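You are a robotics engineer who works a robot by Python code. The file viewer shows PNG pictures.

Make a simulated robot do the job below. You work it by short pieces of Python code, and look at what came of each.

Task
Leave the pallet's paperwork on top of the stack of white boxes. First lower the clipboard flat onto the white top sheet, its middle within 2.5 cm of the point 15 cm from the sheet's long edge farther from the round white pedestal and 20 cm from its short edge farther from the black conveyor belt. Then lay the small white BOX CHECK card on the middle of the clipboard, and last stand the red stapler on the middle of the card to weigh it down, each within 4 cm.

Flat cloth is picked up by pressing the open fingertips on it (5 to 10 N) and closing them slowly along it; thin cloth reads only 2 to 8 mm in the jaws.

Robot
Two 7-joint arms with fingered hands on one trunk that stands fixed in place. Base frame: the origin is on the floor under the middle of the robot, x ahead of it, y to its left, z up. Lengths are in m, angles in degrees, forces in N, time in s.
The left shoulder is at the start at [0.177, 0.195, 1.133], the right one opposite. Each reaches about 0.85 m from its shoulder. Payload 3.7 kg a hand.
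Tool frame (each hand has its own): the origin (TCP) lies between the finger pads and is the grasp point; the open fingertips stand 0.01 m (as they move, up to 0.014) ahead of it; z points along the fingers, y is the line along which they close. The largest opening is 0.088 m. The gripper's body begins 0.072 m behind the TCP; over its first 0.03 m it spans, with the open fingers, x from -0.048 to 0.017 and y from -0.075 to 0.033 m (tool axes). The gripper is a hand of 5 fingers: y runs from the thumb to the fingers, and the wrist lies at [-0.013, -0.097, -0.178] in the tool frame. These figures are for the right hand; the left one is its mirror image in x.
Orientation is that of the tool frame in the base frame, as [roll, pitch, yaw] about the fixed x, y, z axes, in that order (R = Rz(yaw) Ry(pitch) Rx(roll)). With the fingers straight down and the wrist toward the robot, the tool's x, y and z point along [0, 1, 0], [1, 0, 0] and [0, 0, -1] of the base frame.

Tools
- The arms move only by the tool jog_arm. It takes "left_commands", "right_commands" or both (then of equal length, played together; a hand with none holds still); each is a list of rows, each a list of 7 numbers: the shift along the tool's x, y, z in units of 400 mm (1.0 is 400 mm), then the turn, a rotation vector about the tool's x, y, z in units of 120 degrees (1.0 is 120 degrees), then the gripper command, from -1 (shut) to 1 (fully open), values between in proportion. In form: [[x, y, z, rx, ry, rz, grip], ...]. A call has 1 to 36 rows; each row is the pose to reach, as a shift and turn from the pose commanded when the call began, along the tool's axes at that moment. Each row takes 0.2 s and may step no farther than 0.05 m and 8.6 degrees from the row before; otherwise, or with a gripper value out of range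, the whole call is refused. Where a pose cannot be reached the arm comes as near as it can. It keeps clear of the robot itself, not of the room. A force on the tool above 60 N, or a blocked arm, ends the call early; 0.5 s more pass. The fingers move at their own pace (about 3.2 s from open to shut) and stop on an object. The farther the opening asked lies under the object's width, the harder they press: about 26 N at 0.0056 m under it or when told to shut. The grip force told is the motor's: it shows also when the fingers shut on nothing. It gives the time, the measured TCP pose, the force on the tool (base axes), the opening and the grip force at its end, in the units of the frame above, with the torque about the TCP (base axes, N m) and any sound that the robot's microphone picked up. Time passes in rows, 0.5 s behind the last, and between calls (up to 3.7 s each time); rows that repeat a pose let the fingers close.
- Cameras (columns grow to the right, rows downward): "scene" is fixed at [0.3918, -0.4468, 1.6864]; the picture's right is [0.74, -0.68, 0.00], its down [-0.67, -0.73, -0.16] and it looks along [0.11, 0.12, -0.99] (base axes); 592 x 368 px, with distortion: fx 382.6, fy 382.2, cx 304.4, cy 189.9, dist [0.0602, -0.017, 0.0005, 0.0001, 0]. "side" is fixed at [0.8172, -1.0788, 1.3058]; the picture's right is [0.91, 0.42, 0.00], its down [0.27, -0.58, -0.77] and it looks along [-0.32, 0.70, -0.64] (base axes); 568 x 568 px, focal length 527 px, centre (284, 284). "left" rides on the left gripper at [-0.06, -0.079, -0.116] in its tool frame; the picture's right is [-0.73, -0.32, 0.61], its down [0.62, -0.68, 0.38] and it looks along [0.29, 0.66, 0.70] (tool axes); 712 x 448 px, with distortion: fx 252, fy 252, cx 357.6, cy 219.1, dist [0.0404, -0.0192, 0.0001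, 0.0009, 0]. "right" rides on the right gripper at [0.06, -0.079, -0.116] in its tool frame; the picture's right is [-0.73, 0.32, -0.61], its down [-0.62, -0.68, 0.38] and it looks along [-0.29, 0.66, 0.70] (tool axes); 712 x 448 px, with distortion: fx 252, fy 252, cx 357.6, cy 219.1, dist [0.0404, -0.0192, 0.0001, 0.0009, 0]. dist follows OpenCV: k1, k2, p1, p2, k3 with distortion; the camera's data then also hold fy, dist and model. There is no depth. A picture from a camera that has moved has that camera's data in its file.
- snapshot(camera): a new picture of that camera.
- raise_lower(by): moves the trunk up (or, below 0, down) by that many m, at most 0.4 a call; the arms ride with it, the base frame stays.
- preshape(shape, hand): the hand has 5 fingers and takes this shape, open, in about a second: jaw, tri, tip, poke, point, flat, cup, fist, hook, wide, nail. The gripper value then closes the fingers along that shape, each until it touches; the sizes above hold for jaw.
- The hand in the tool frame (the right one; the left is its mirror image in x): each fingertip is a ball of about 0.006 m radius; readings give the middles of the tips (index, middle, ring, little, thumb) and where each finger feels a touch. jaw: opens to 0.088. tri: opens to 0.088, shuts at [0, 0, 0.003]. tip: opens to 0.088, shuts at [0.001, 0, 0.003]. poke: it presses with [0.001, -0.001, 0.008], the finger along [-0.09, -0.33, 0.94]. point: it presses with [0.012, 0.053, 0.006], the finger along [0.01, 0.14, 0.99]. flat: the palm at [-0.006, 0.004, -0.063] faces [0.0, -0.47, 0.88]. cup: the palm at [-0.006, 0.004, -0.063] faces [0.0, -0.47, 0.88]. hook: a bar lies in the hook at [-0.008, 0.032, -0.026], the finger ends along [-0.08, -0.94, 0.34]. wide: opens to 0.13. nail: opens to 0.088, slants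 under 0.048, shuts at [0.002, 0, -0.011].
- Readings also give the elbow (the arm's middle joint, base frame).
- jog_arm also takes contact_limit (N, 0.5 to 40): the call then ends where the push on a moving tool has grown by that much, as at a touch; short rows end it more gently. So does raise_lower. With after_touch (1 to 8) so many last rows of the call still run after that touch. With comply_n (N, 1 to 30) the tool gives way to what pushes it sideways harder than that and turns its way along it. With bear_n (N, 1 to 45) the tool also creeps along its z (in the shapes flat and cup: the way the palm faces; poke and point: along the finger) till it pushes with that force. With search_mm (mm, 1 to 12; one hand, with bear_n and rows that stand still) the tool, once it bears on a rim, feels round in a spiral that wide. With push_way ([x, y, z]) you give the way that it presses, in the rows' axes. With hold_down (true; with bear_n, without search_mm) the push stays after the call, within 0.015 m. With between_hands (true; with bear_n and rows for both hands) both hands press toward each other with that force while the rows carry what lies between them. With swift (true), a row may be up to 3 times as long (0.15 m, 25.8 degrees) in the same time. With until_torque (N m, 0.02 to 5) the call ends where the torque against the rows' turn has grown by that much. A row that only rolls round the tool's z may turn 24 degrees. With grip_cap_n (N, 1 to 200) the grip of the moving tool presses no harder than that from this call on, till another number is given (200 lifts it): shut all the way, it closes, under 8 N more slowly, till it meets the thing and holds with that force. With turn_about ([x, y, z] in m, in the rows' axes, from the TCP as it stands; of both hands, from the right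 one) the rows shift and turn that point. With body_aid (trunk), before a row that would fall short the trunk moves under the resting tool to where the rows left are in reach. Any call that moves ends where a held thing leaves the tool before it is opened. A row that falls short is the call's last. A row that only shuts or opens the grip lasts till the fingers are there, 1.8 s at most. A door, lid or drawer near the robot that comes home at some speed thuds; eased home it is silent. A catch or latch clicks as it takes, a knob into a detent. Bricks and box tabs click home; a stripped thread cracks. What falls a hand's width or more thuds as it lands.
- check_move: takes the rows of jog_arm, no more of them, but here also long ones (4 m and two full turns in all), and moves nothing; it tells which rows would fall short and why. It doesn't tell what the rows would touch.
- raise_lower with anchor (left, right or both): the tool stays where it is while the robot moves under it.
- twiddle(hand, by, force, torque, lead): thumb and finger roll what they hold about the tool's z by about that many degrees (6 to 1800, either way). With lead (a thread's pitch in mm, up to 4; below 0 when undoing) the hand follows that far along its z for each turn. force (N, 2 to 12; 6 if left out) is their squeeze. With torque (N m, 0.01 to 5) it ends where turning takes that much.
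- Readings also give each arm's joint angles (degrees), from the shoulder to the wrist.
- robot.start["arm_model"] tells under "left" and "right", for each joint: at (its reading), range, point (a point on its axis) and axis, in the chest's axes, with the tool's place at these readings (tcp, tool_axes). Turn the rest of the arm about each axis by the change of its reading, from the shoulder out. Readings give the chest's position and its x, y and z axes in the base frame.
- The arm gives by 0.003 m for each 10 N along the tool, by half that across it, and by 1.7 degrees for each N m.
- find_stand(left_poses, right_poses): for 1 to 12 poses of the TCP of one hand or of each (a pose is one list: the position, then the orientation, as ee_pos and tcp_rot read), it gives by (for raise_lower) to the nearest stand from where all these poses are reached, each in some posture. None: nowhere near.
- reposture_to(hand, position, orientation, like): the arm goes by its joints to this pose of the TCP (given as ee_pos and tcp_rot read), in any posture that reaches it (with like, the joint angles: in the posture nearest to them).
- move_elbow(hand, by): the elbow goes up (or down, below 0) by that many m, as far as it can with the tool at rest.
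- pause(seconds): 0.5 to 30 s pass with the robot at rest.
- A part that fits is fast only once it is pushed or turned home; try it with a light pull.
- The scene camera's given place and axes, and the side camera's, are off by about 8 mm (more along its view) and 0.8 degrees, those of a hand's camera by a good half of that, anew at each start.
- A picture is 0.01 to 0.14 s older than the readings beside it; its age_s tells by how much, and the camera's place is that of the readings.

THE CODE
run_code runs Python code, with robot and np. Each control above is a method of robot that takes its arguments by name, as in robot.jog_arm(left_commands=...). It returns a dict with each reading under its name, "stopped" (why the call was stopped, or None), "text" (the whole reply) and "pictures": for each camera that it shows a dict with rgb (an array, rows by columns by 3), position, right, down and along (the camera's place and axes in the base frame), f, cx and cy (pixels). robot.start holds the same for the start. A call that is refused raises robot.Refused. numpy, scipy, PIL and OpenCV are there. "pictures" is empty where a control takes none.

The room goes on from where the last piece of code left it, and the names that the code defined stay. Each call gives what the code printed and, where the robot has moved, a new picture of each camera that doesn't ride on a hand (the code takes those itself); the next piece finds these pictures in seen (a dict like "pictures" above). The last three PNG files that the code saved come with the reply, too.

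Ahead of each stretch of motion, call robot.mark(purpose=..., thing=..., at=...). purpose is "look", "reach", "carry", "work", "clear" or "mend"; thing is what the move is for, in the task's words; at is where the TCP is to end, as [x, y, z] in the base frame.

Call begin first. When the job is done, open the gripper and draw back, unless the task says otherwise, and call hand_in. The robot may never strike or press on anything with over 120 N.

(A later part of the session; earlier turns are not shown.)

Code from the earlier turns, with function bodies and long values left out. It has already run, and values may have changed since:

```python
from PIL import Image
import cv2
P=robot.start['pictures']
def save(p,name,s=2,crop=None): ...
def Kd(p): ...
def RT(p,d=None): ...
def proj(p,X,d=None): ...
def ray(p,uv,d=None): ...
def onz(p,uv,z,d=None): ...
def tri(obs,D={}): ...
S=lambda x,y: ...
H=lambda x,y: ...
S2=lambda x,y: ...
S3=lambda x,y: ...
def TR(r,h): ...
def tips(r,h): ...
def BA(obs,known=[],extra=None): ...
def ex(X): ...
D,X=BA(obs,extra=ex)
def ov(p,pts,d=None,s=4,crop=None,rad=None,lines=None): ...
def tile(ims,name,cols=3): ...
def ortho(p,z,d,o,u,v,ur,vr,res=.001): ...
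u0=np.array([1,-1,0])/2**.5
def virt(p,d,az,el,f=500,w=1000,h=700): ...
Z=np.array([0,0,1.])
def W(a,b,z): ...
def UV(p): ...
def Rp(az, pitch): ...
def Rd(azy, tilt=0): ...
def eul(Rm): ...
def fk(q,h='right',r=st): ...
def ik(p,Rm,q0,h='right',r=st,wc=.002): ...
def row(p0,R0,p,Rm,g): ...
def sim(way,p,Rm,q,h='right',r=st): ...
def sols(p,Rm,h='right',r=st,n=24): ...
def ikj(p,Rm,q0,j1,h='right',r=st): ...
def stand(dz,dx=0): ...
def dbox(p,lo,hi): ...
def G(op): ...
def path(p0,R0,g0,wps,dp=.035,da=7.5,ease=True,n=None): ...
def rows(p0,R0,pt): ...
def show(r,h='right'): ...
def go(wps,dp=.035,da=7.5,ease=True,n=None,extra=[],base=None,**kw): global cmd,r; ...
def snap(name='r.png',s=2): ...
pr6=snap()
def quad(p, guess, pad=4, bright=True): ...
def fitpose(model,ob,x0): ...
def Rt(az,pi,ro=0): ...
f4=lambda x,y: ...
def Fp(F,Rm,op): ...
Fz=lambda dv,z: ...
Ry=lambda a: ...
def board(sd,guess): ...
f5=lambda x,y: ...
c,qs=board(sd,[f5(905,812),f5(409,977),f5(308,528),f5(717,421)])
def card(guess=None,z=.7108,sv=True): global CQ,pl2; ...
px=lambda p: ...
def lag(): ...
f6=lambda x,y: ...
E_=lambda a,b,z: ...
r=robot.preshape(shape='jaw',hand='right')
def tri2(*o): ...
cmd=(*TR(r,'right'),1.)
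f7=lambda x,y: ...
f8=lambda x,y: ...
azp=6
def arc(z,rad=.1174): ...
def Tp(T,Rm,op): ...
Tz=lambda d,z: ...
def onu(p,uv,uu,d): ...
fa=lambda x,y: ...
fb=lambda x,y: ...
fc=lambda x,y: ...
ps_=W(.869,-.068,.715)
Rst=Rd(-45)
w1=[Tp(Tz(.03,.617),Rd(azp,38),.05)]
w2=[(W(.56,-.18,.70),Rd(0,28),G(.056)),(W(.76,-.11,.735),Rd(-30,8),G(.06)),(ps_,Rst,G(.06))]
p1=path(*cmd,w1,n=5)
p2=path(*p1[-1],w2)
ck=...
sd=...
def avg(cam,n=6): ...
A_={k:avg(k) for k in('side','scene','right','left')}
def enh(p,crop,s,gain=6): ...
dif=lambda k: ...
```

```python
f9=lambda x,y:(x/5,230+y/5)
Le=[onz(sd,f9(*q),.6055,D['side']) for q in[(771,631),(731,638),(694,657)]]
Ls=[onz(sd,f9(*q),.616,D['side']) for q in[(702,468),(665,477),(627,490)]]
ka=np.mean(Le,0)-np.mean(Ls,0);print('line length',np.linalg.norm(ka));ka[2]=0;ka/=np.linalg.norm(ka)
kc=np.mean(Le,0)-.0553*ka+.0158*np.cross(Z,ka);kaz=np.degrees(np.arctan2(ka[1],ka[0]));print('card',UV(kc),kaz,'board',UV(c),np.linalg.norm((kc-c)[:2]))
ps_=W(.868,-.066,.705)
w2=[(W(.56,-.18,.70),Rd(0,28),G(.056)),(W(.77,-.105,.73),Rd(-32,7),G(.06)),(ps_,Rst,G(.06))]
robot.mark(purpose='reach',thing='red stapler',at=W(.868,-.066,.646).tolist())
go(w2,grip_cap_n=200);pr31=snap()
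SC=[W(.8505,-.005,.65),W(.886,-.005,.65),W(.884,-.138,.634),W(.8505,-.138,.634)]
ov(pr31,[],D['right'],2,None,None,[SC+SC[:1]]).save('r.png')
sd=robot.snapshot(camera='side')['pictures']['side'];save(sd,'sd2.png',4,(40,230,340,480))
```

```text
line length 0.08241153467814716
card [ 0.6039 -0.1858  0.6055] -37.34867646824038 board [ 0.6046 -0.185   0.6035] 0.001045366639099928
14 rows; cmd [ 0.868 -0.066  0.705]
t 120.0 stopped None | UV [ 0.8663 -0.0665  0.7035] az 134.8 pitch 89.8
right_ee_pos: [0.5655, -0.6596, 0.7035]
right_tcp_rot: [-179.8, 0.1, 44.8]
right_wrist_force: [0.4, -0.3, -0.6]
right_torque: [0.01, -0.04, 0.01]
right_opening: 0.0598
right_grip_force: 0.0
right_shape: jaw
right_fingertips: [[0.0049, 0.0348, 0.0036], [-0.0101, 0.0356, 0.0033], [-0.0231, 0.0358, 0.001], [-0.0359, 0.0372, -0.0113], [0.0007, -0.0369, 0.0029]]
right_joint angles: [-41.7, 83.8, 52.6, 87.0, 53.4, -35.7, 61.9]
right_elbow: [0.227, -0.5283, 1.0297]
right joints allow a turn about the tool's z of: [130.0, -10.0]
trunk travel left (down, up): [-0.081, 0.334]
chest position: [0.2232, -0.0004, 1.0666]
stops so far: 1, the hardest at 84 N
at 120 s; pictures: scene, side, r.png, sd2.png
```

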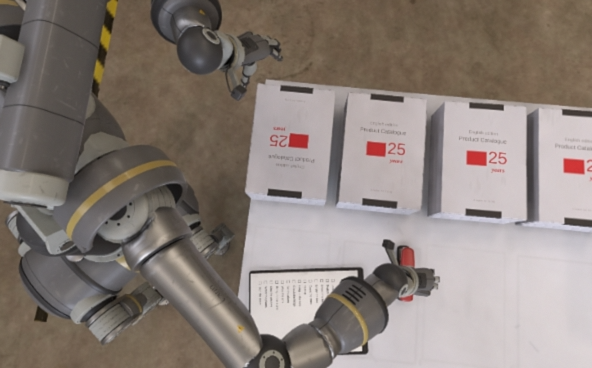

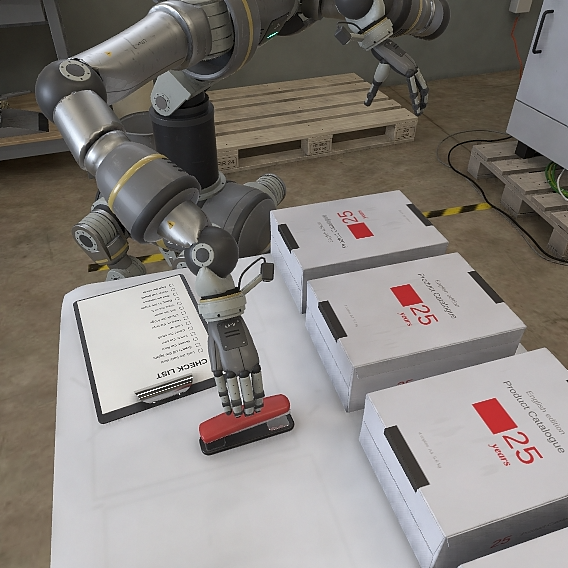

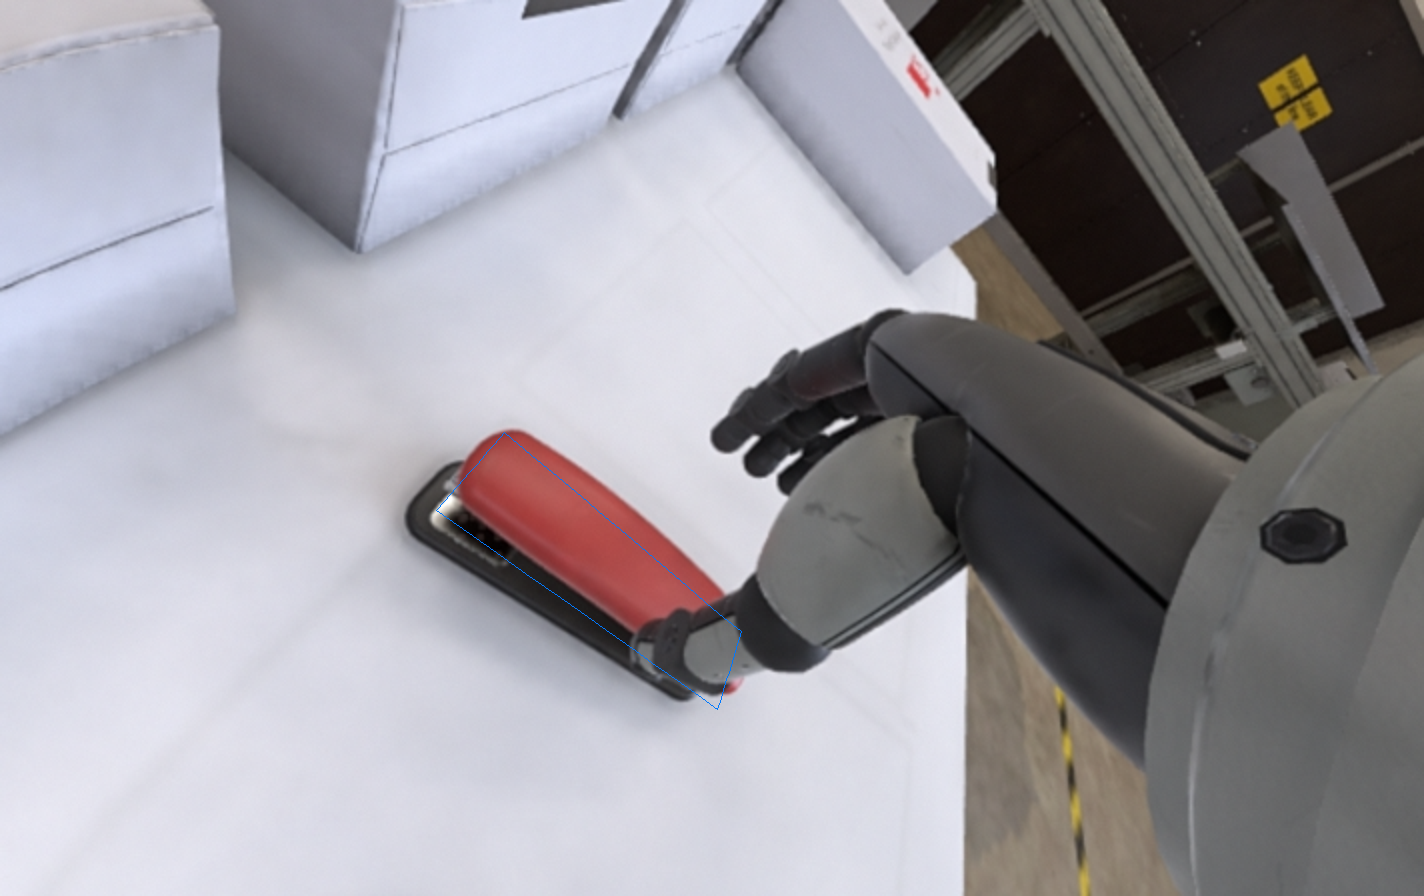

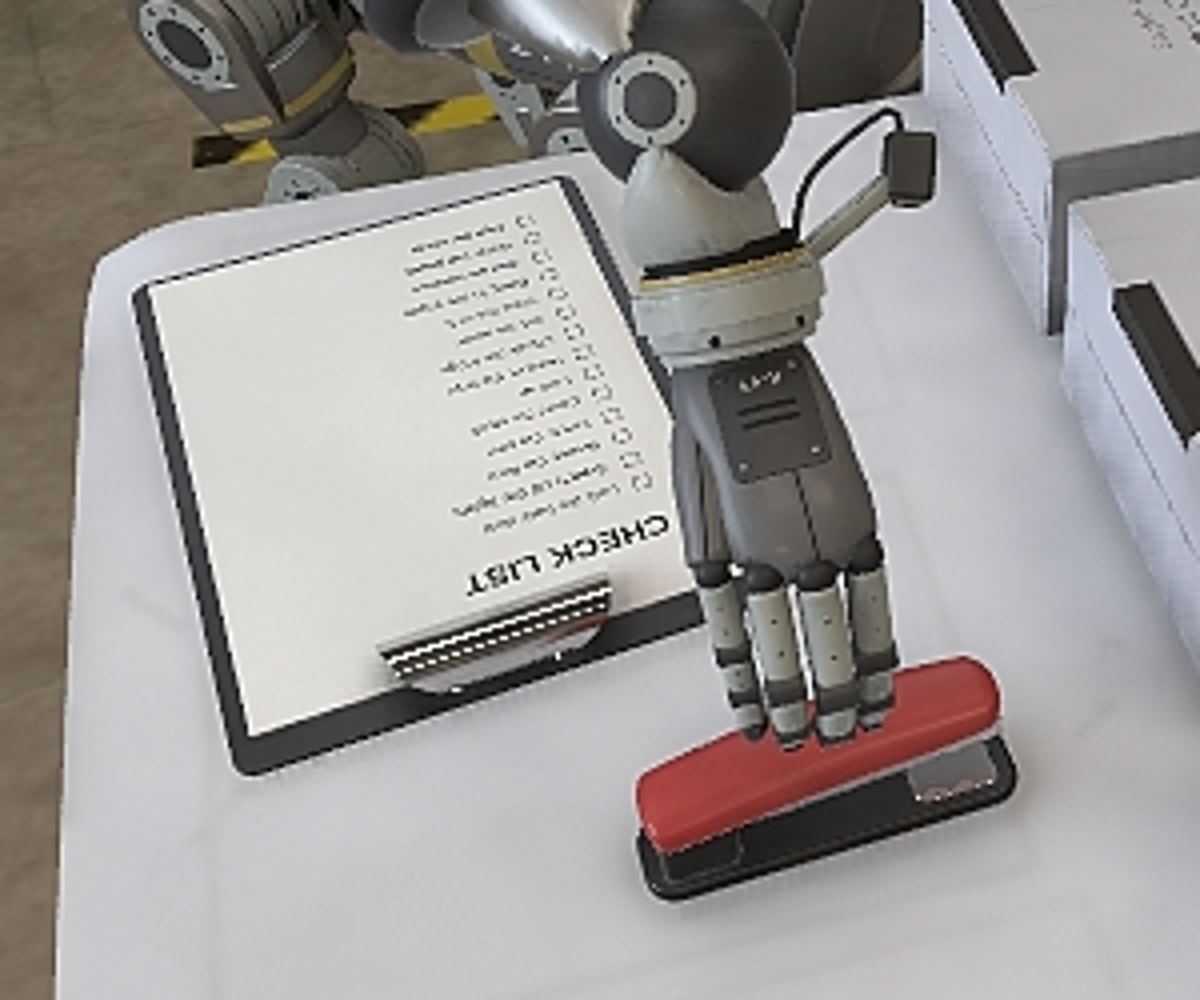

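```python
bb=[UV(onz(pr31,H(*q),.601,D['right'])) for q in[(417,540),(672,695)]];cv_=[UV(onz(pr31,H(*q),z,D['right'])) for q,z in[((468,503),.65),((636,631),.639)]];print(bb,cv_)
uc=(.868+np.mean([b[0] for b in bb])+.018)/2;print(uc)
pgs=W(uc,-.066,.6465);Rst=Rd(-45.5)
robot.mark(purpose='reach',thing='red stapler',at=pgs.tolist())
cmd=(*TR(r,'right'),cmd[2])
go([(pgs,Rst,G(.052))],dp=.018,extra=[(pgs,Rst,-1)])
pr32=snap();rs=r
sd=robot.snapshot(camera='side')['pictures']['side'];save(sd,'sd2.png',4,(40,230,340,480))
```

```text
[array([ 0.8548, -0.006 ,  0.601 ]), array([ 0.8557, -0.1345,  0.601 ])] [array([ 0.8579, -0.0107,  0.65  ]), array([ 0.8569, -0.0881,  0.639 ])]
0.8706250000000001
7 rows; cmd [ 0.8706 -0.066   0.6465]
t 123.3 stopped None | UV [ 0.8717 -0.0656  0.6474] az 134.4 pitch 89.8
right_ee_pos: [0.57, -0.6628, 0.6474]
right_tcp_rot: [-179.8, 0.0, 44.4]
right_wrist_force: [0.3, 0.2, -0.7]
right_torque: [0.01, 0.0, 0.09]
right_opening: 0.0271
right_grip_force: 25.8
right_shape: jaw
right_fingertips: [[0.0045, 0.0203, 0.003], [-0.0102, 0.0208, 0.0028], [-0.0233, 0.0201, 0.001], [-0.036, 0.0323, -0.0093], [0.0015, -0.0219, 0.0022]]
right_touch: [[0.0042, 0.0184, 0.0025], [-0.0088, 0.0171, 0.0032], [-0.0227, 0.0173, 0.0016], -, [0.0014, -0.0183, 0.0022]]
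right_joint angles: [-47.0, 92.9, 42.8, 79.4, 46.5, -24.4, 79.2]
right_elbow: [0.2753, -0.5246, 1.0287]
right joints allow a turn about the tool's z of: [110.0, -10.0]
trunk travel left (down, up): [-0.081, 0.334]
chest position: [0.2233, -0.0004, 1.0666]
stops so far: 1, the hardest at 84 N
at 123 s; pictures: scene, side, r.png, sd2.png
```

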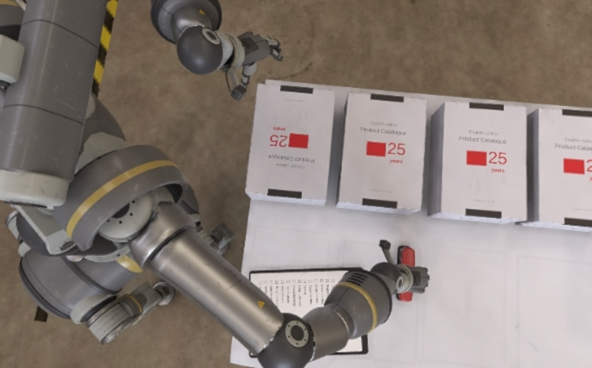

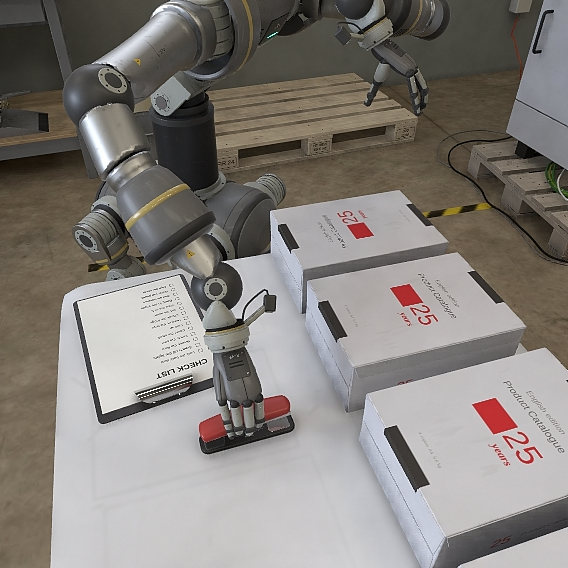

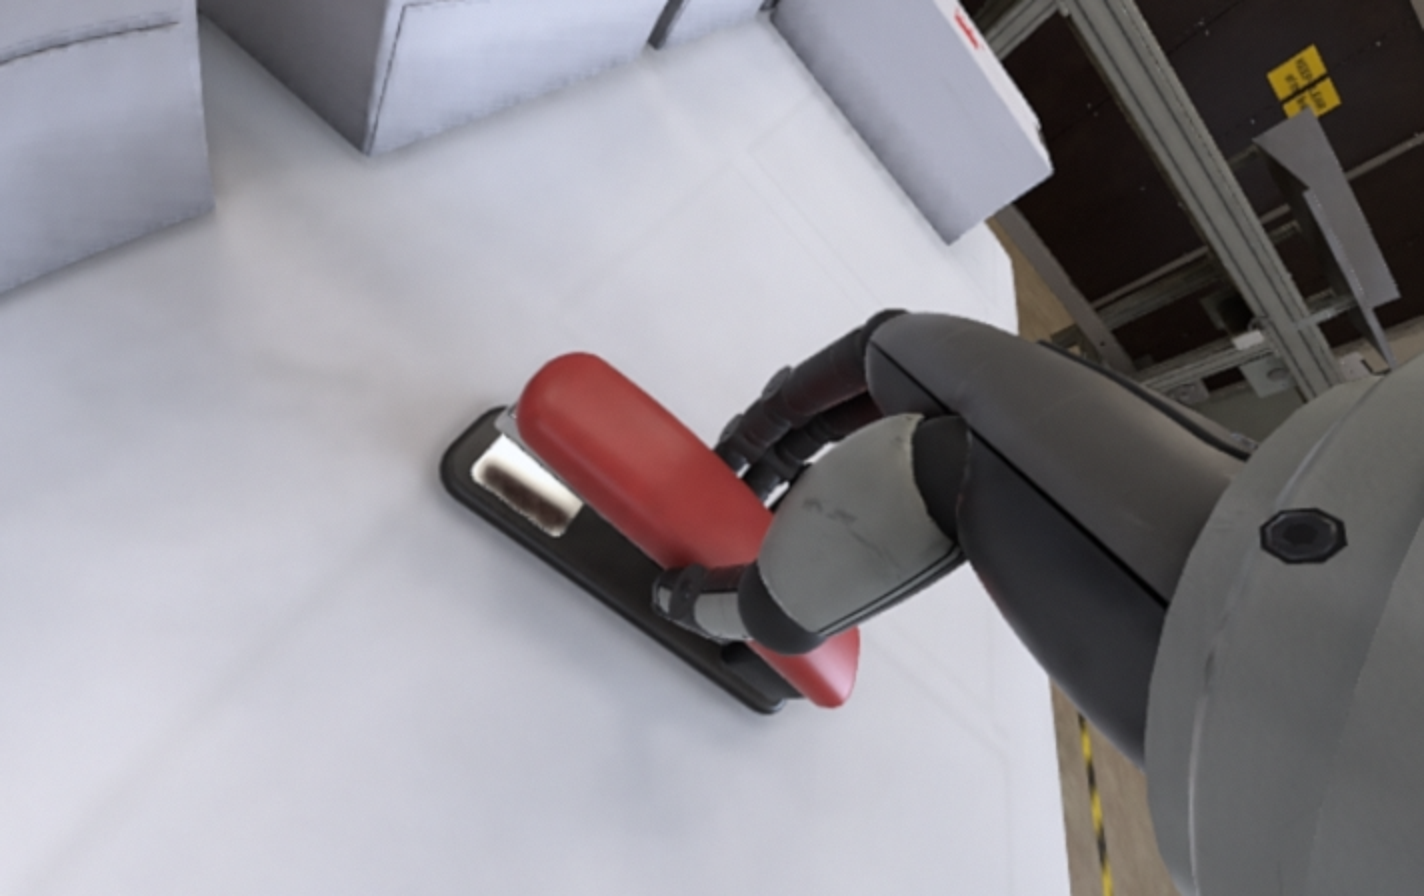

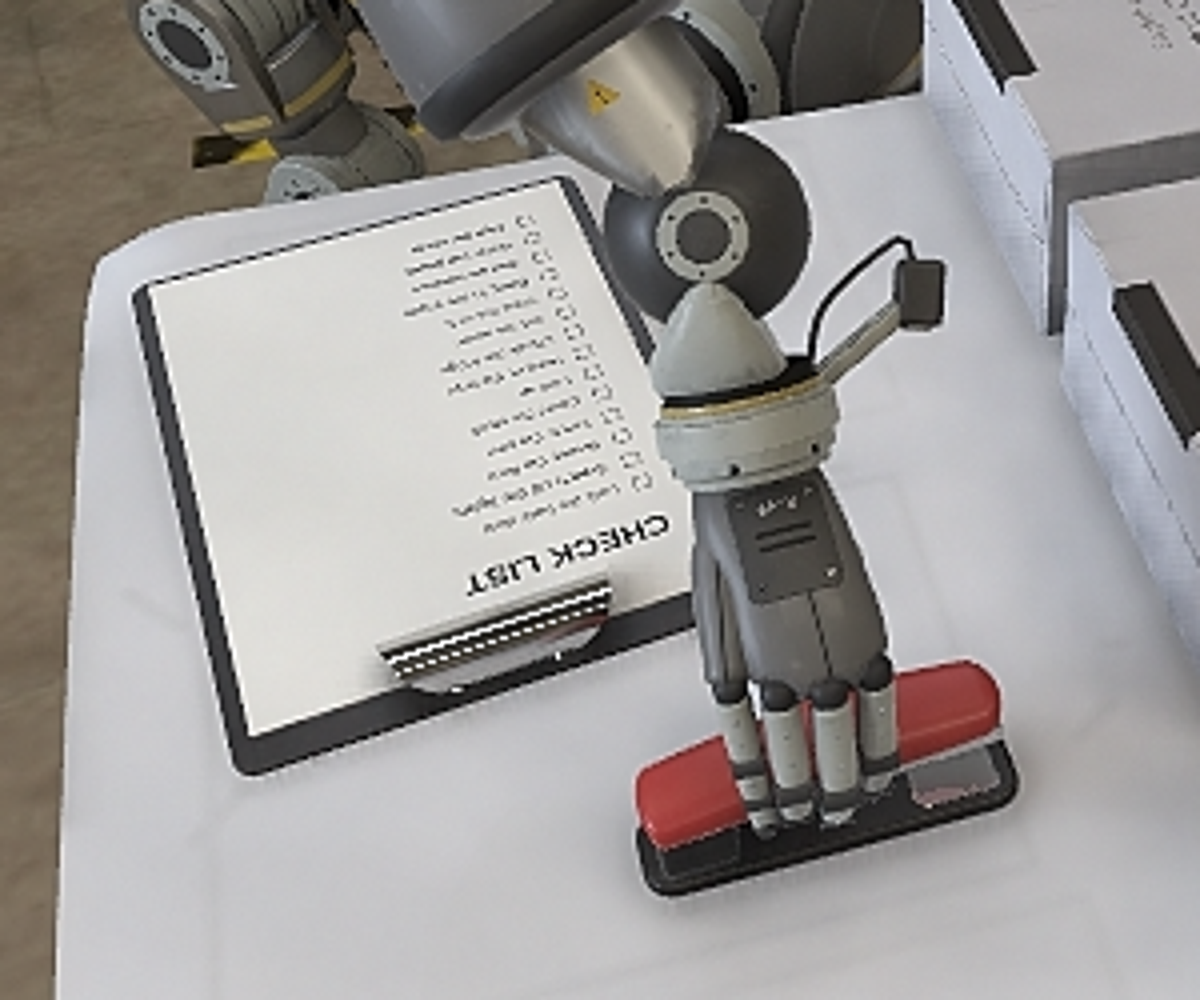

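```python
Rpl=Rd(52);ppl=np.r_[(kc+.004*Rpl[:,0])[:2],.651]
wps=[(pgs+.035*Z,Rst,-1),(W(.76,-.115,.712),Rd(-2),-1),(ppl+.042*Z+.012*u0,Rd(47),-1),(ppl+.010*Z,Rpl,-1)]
pt=path(*cmd,wps,dp=.025,da=6.5);ck=robot.check_move(right_commands=rows(cmd[0],cmd[1],pt+[(ppl,Rpl,-1)]))['text'];print(ck)
if ck.startswith('every'):
    robot.mark(purpose='carry',thing='red stapler',at=ppl.tolist())
    go(wps,dp=.025,da=6.5);pr33=snap()
    sd=robot.snapshot(camera='side')['pictures']['side'];save(sd,'sd2.png',5,(0,230,260,440))
```

```text
every row is in reach
right fingertips at the last pose, as now bent (base frame): [[0.302, -0.539, 0.649], [0.313, -0.546, 0.649], [0.323, -0.555, 0.651], [0.341, -0.554, 0.662], [0.278, -0.573, 0.65]]
20 rows; cmd [ 0.6    -0.1863  0.661 ]
t 127.8 stopped None | UV [ 0.6013 -0.1876  0.663 ] az 232.0 pitch 90.2
right_ee_pos: [0.2925, -0.5578, 0.663]
right_tcp_rot: [179.8, 0.0, 142.0]
right_wrist_force: [-0.4, 0.0, -2.0]
right_torque: [0.05, 0.0, 0.0]
right_opening: 0.0241
right_grip_force: 26.9
right_shape: jaw
right_fingertips: [[0.0053, 0.02, 0.0028], [-0.0095, 0.0218, 0.0027], [-0.0233, 0.0208, -0.0005], [-0.0358, 0.0301, -0.0107], [0.0007, -0.0224, 0.0021]]
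right_touch: [[0.0048, 0.0172, 0.0031], [-0.0088, 0.0169, 0.003], [-0.0231, 0.0167, 0.0002], -, [-0.0003, -0.0184, 0.0027]]
right_joint angles: [-33.3, 46.0, 52.8, 90.3, 117.1, -70.3, -104.6]
right_elbow: [0.0399, -0.4508, 0.9727]
right joints allow a turn about the tool's z of: [60.0, -110.0]
trunk travel left (down, up): [-0.081, 0.334]
chest position: [0.2229, 0.0004, 1.0652]
stops so far: 1, the hardest at 84 N
at 128 s; pictures: scene, side, r.png, sd2.png
```

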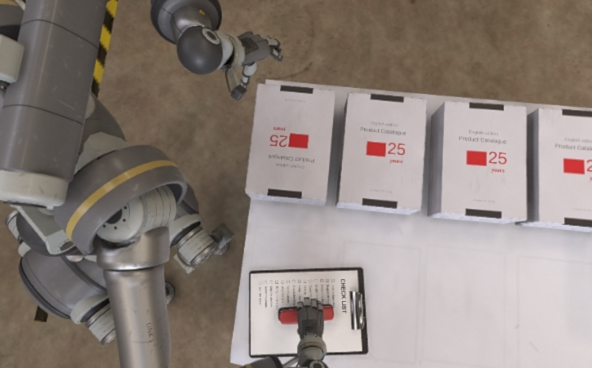

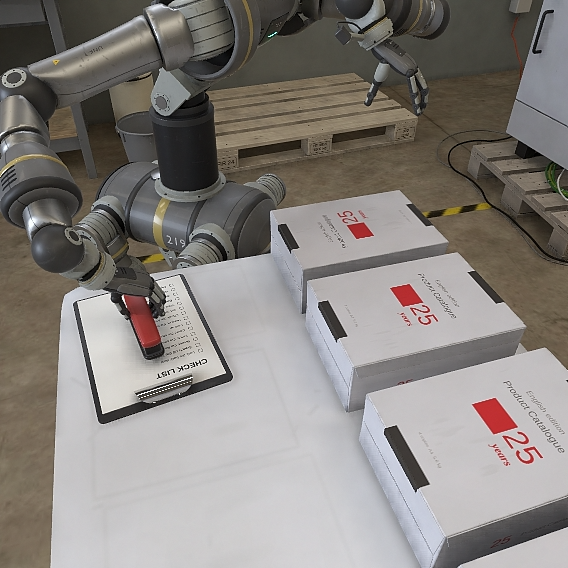

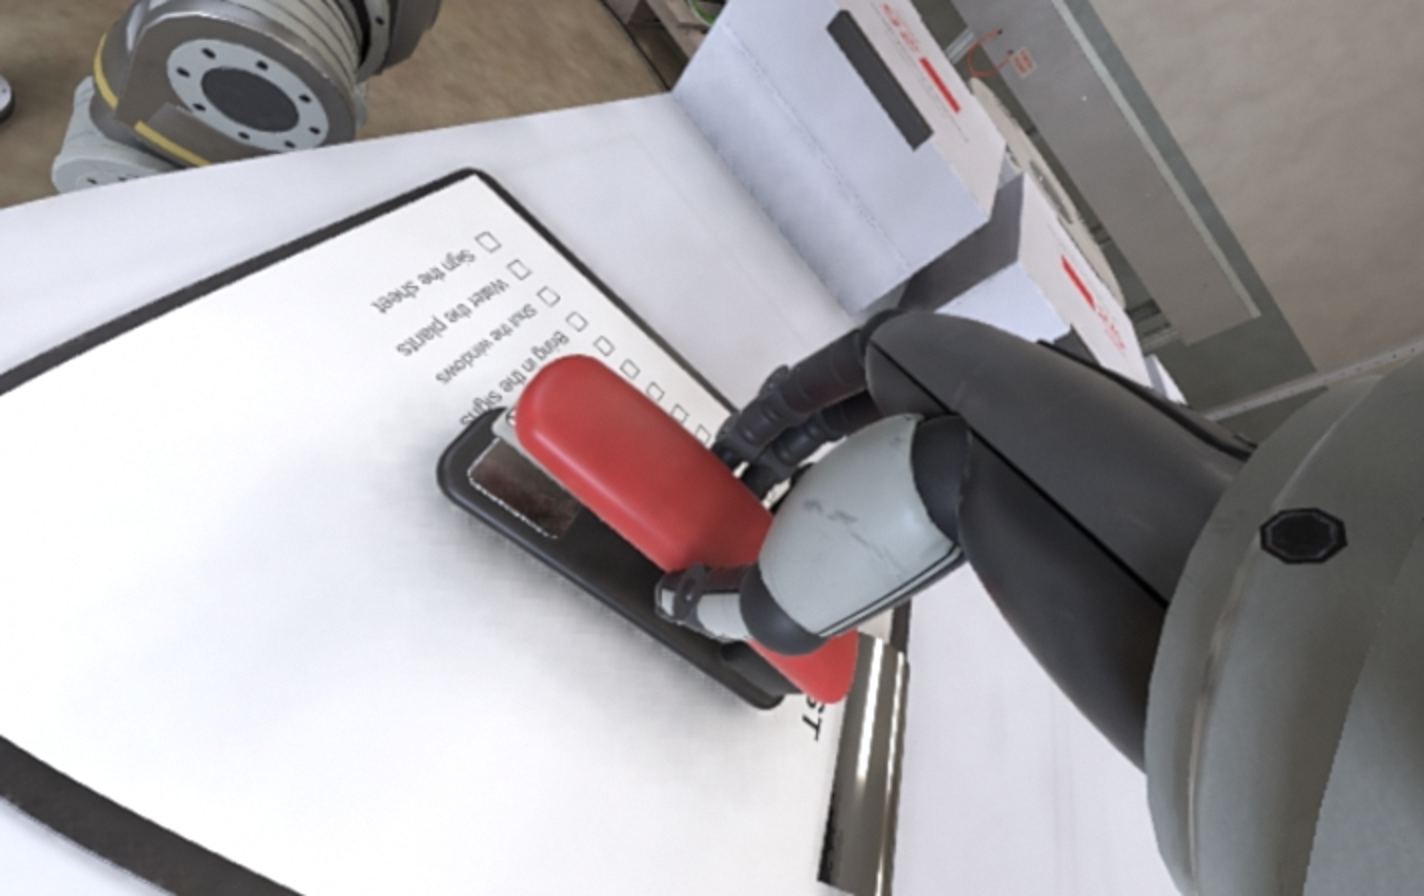

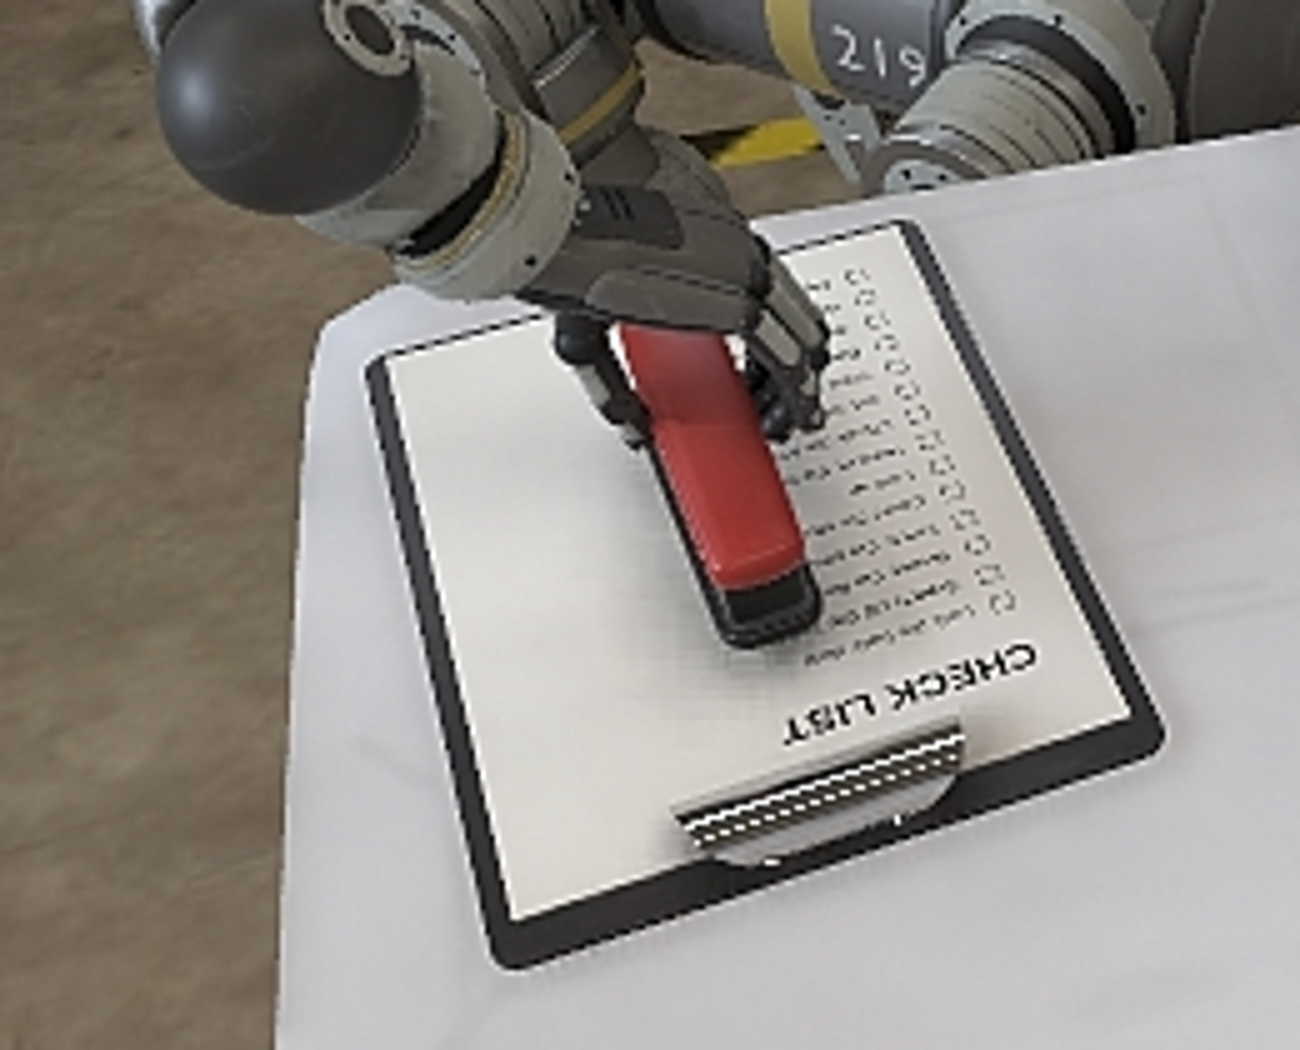

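```python
cmd=(*TR(r,'right'),-1)
robot.mark(purpose='carry',thing='red stapler',at=ppl.tolist())
go([(cmd[0]-.016*Z,cmd[1],-1)],n=11,ease=False,contact_limit=2.5)
if r['stopped'] and r['right_ee_pos'][2]<.655:
    robot.mark(purpose='clear',thing='red stapler',at=(ppl+.14*Z).tolist())
    go([(cmd[0],cmd[1],G(.056))],n=1,ease=False)
pr34=snap()
sd=robot.snapshot(camera='side')['pictures']['side'];save(sd,'sd2.png',5,(0,230,260,440))
```

```text
11 rows; cmd [ 0.6012 -0.1871  0.6517]
t 130.2 stopped stopped in row 9 (right hand): the force on the tool changed by as much as was asked; the commanded pose now lies on the row's line, as far along as the tool got | UV [ 0.6012 -0.1871  0.6517] az 231.9 pitch 90.0
right_ee_pos: [0.2928, -0.5574, 0.6517]
right_tcp_rot: [180.0, 0.0, 141.9]
right_wrist_force: [-0.3, -0.3, -2.2]
right_torque: [-0.01, 0.01, 0.01]
right_opening: 0.0241
right_grip_force: 25.9
right_shape: jaw
right_fingertips: [[0.0053, 0.02, 0.0028], [-0.0095, 0.0218, 0.0027], [-0.0233, 0.0208, -0.0005], [-0.0362, 0.03, -0.0094], [-0.0002, -0.0219, 0.0031]]
right_touch: [[0.0043, 0.0172, 0.0029], [-0.0084, 0.0171, 0.0034], [-0.0238, 0.0167, 0.0004], -, [0.0002, -0.0176, 0.0026]]
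right_joint angles: [-31.6, 46.3, 50.8, 88.9, 116.6, -69.7, -105.4]
right_elbow: [0.0441, -0.4513, 0.9691]
right joints allow a turn about the tool's z of: [60.0, -110.0]
trunk travel left (down, up): [-0.082, 0.334]
chest position: [0.2233, 0.0005, 1.065]
stops so far: 1, the hardest at 84 N
stopped in row 9 (right hand): the force on the tool changed by as much as was asked; the commanded pose now lies on the row's line, as far along as the tool got
1 rows; cmd [ 0.6012 -0.1871  0.6517]
t 131.9 stopped None | UV [ 0.6012 -0.1871  0.6516] az 231.9 pitch 90.1
right_ee_pos: [0.2928, -0.5574, 0.6516]
right_tcp_rot: [179.9, 0.0, 141.9]
right_wrist_force: [-0.4, 0.2, 0.5]
right_mean force: [0.15, -0.07, -0.28]
right_torque: [-0.03, -0.02, 0.01]
right_opening: 0.0571
right_grip_force: 0.0
right_shape: jaw
right_fingertips: [[0.005, 0.0347, 0.0043], [-0.0092, 0.0342, 0.004], [-0.0229, 0.0351, -0.0004], [-0.0359, 0.0427, -0.0121], [-0.0003, -0.0348, 0.0024]]
right_joint angles: [-31.6, 46.3, 50.7, 88.8, 116.6, -69.7, -105.4]
right_elbow: [0.0441, -0.4513, 0.9691]
right joints allow a turn about the tool's z of: [60.0, -110.0]
trunk travel left (down, up): [-0.082, 0.334]
chest position: [0.2232, 0.0006, 1.065]
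stops so far: 1, the hardest at 84 N
at 132 s; pictures: scene, side, r.png, sd2.png
```

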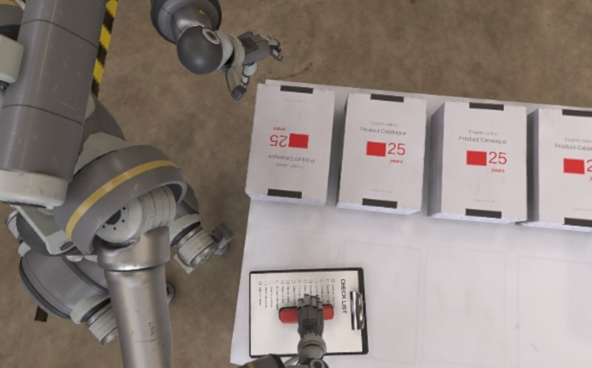

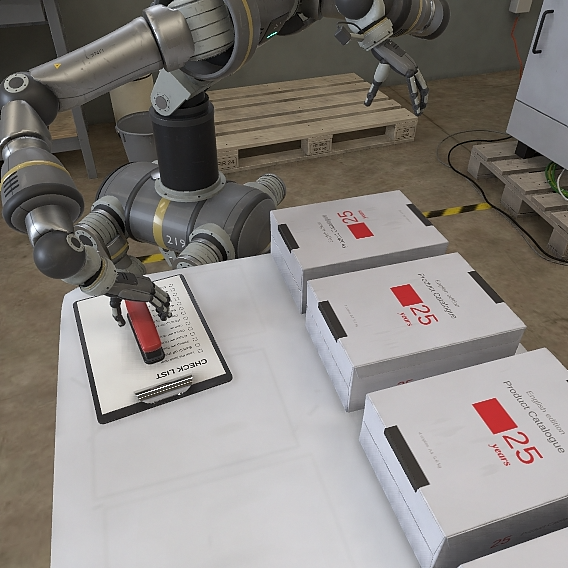

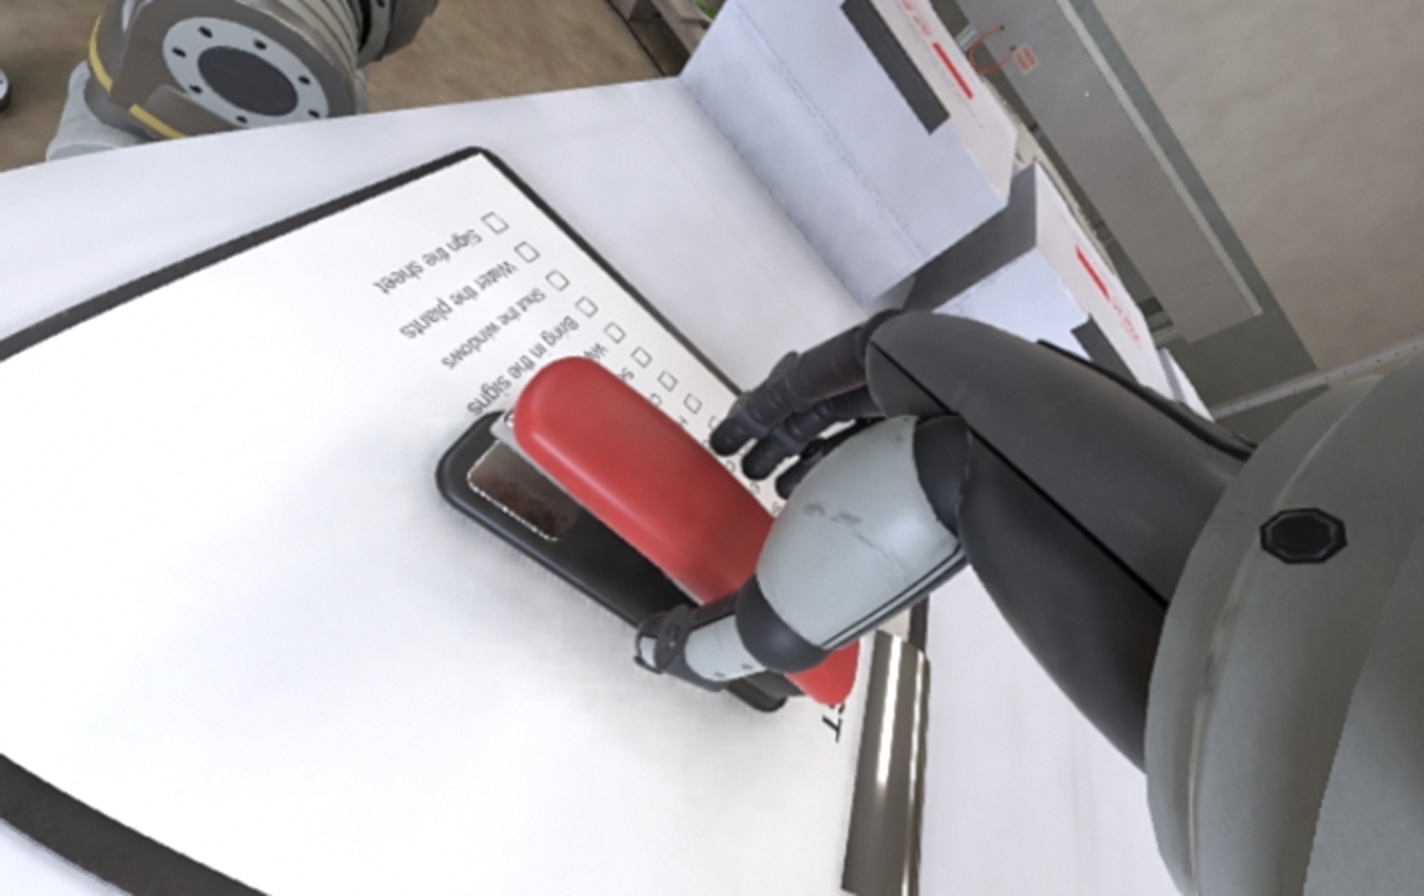

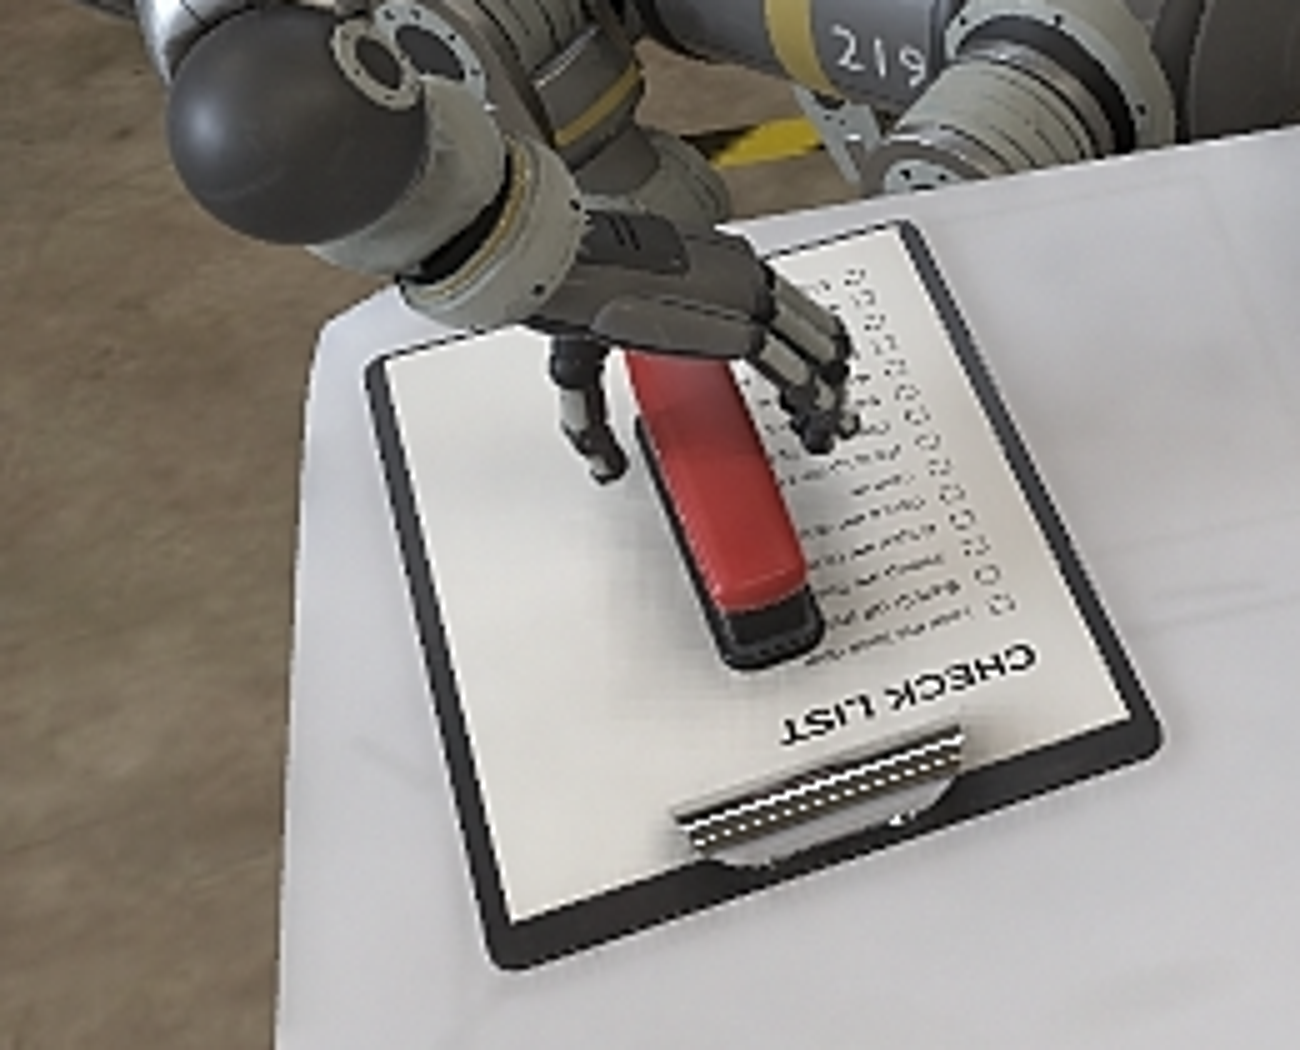

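```python
pe=W(.57,-.22,.82)
wps=[(cmd[0]+.05*Z,cmd[1],G(.072)),(pe,Rd(35),1)]
pt=path(*cmd,wps);ck=robot.check_move(right_commands=rows(cmd[0],cmd[1],pt))['text'];print(ck)
if ck.startswith('every'):
    robot.mark(purpose='clear',thing='red stapler',at=pe.tolist())
    go(wps);pr35=snap()
    sd=robot.snapshot(camera='side')['pictures']['side'];save(sd,'sd2.png',5,(0,230,260,440))
    c2,qs=board(sd,[f5(905,812),f5(409,977),f5(308,528),f5(717,421)])
```

```text
every row is in reach
right fingertips at the last pose, as now bent (base frame): [[0.272, -0.534, 0.816], [0.28, -0.546, 0.816], [0.289, -0.557, 0.819], [0.303, -0.563, 0.833], [0.218, -0.578, 0.818]]
9 rows; cmd [ 0.57 -0.22  0.82]
t 134.2 stopped None | UV [ 0.574  -0.2206  0.821 ] az 215.1 pitch 89.7
right_ee_pos: [0.2499, -0.5619, 0.821]
right_tcp_rot: [-179.7, -0.1, 125.1]
right_wrist_force: [0.0, 0.6, -0.2]
right_torque: [0.03, 0.06, -0.01]
right_opening: 0.0823
right_grip_force: 0.0
right_shape: jaw
right_fingertips: [[0.0053, 0.0488, 0.003], [-0.0086, 0.0504, 0.0033], [-0.0226, 0.0505, 0.0002], [-0.036, 0.0457, -0.0159], [0.0001, -0.0513, 0.0006]]
right_joint angles: [-48.5, 32.7, 81.2, 104.5, 123.5, -76.8, -84.4]
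right_elbow: [-0.0264, -0.399, 1.0425]
right joints allow a turn about the tool's z of: [60.0, -120.0]
trunk travel left (down, up): [-0.082, 0.334]
chest position: [0.2231, 0.0005, 1.0652]
stops so far: 1, the hardest at 84 N
sides [np.float64(0.2977), np.float64(0.2107), np.float64(0.2975), np.float64(0.2105)] off -0.0076 0.0073 az -40.7
at 134 s; pictures: scene, side, r.png, sd2.png
```

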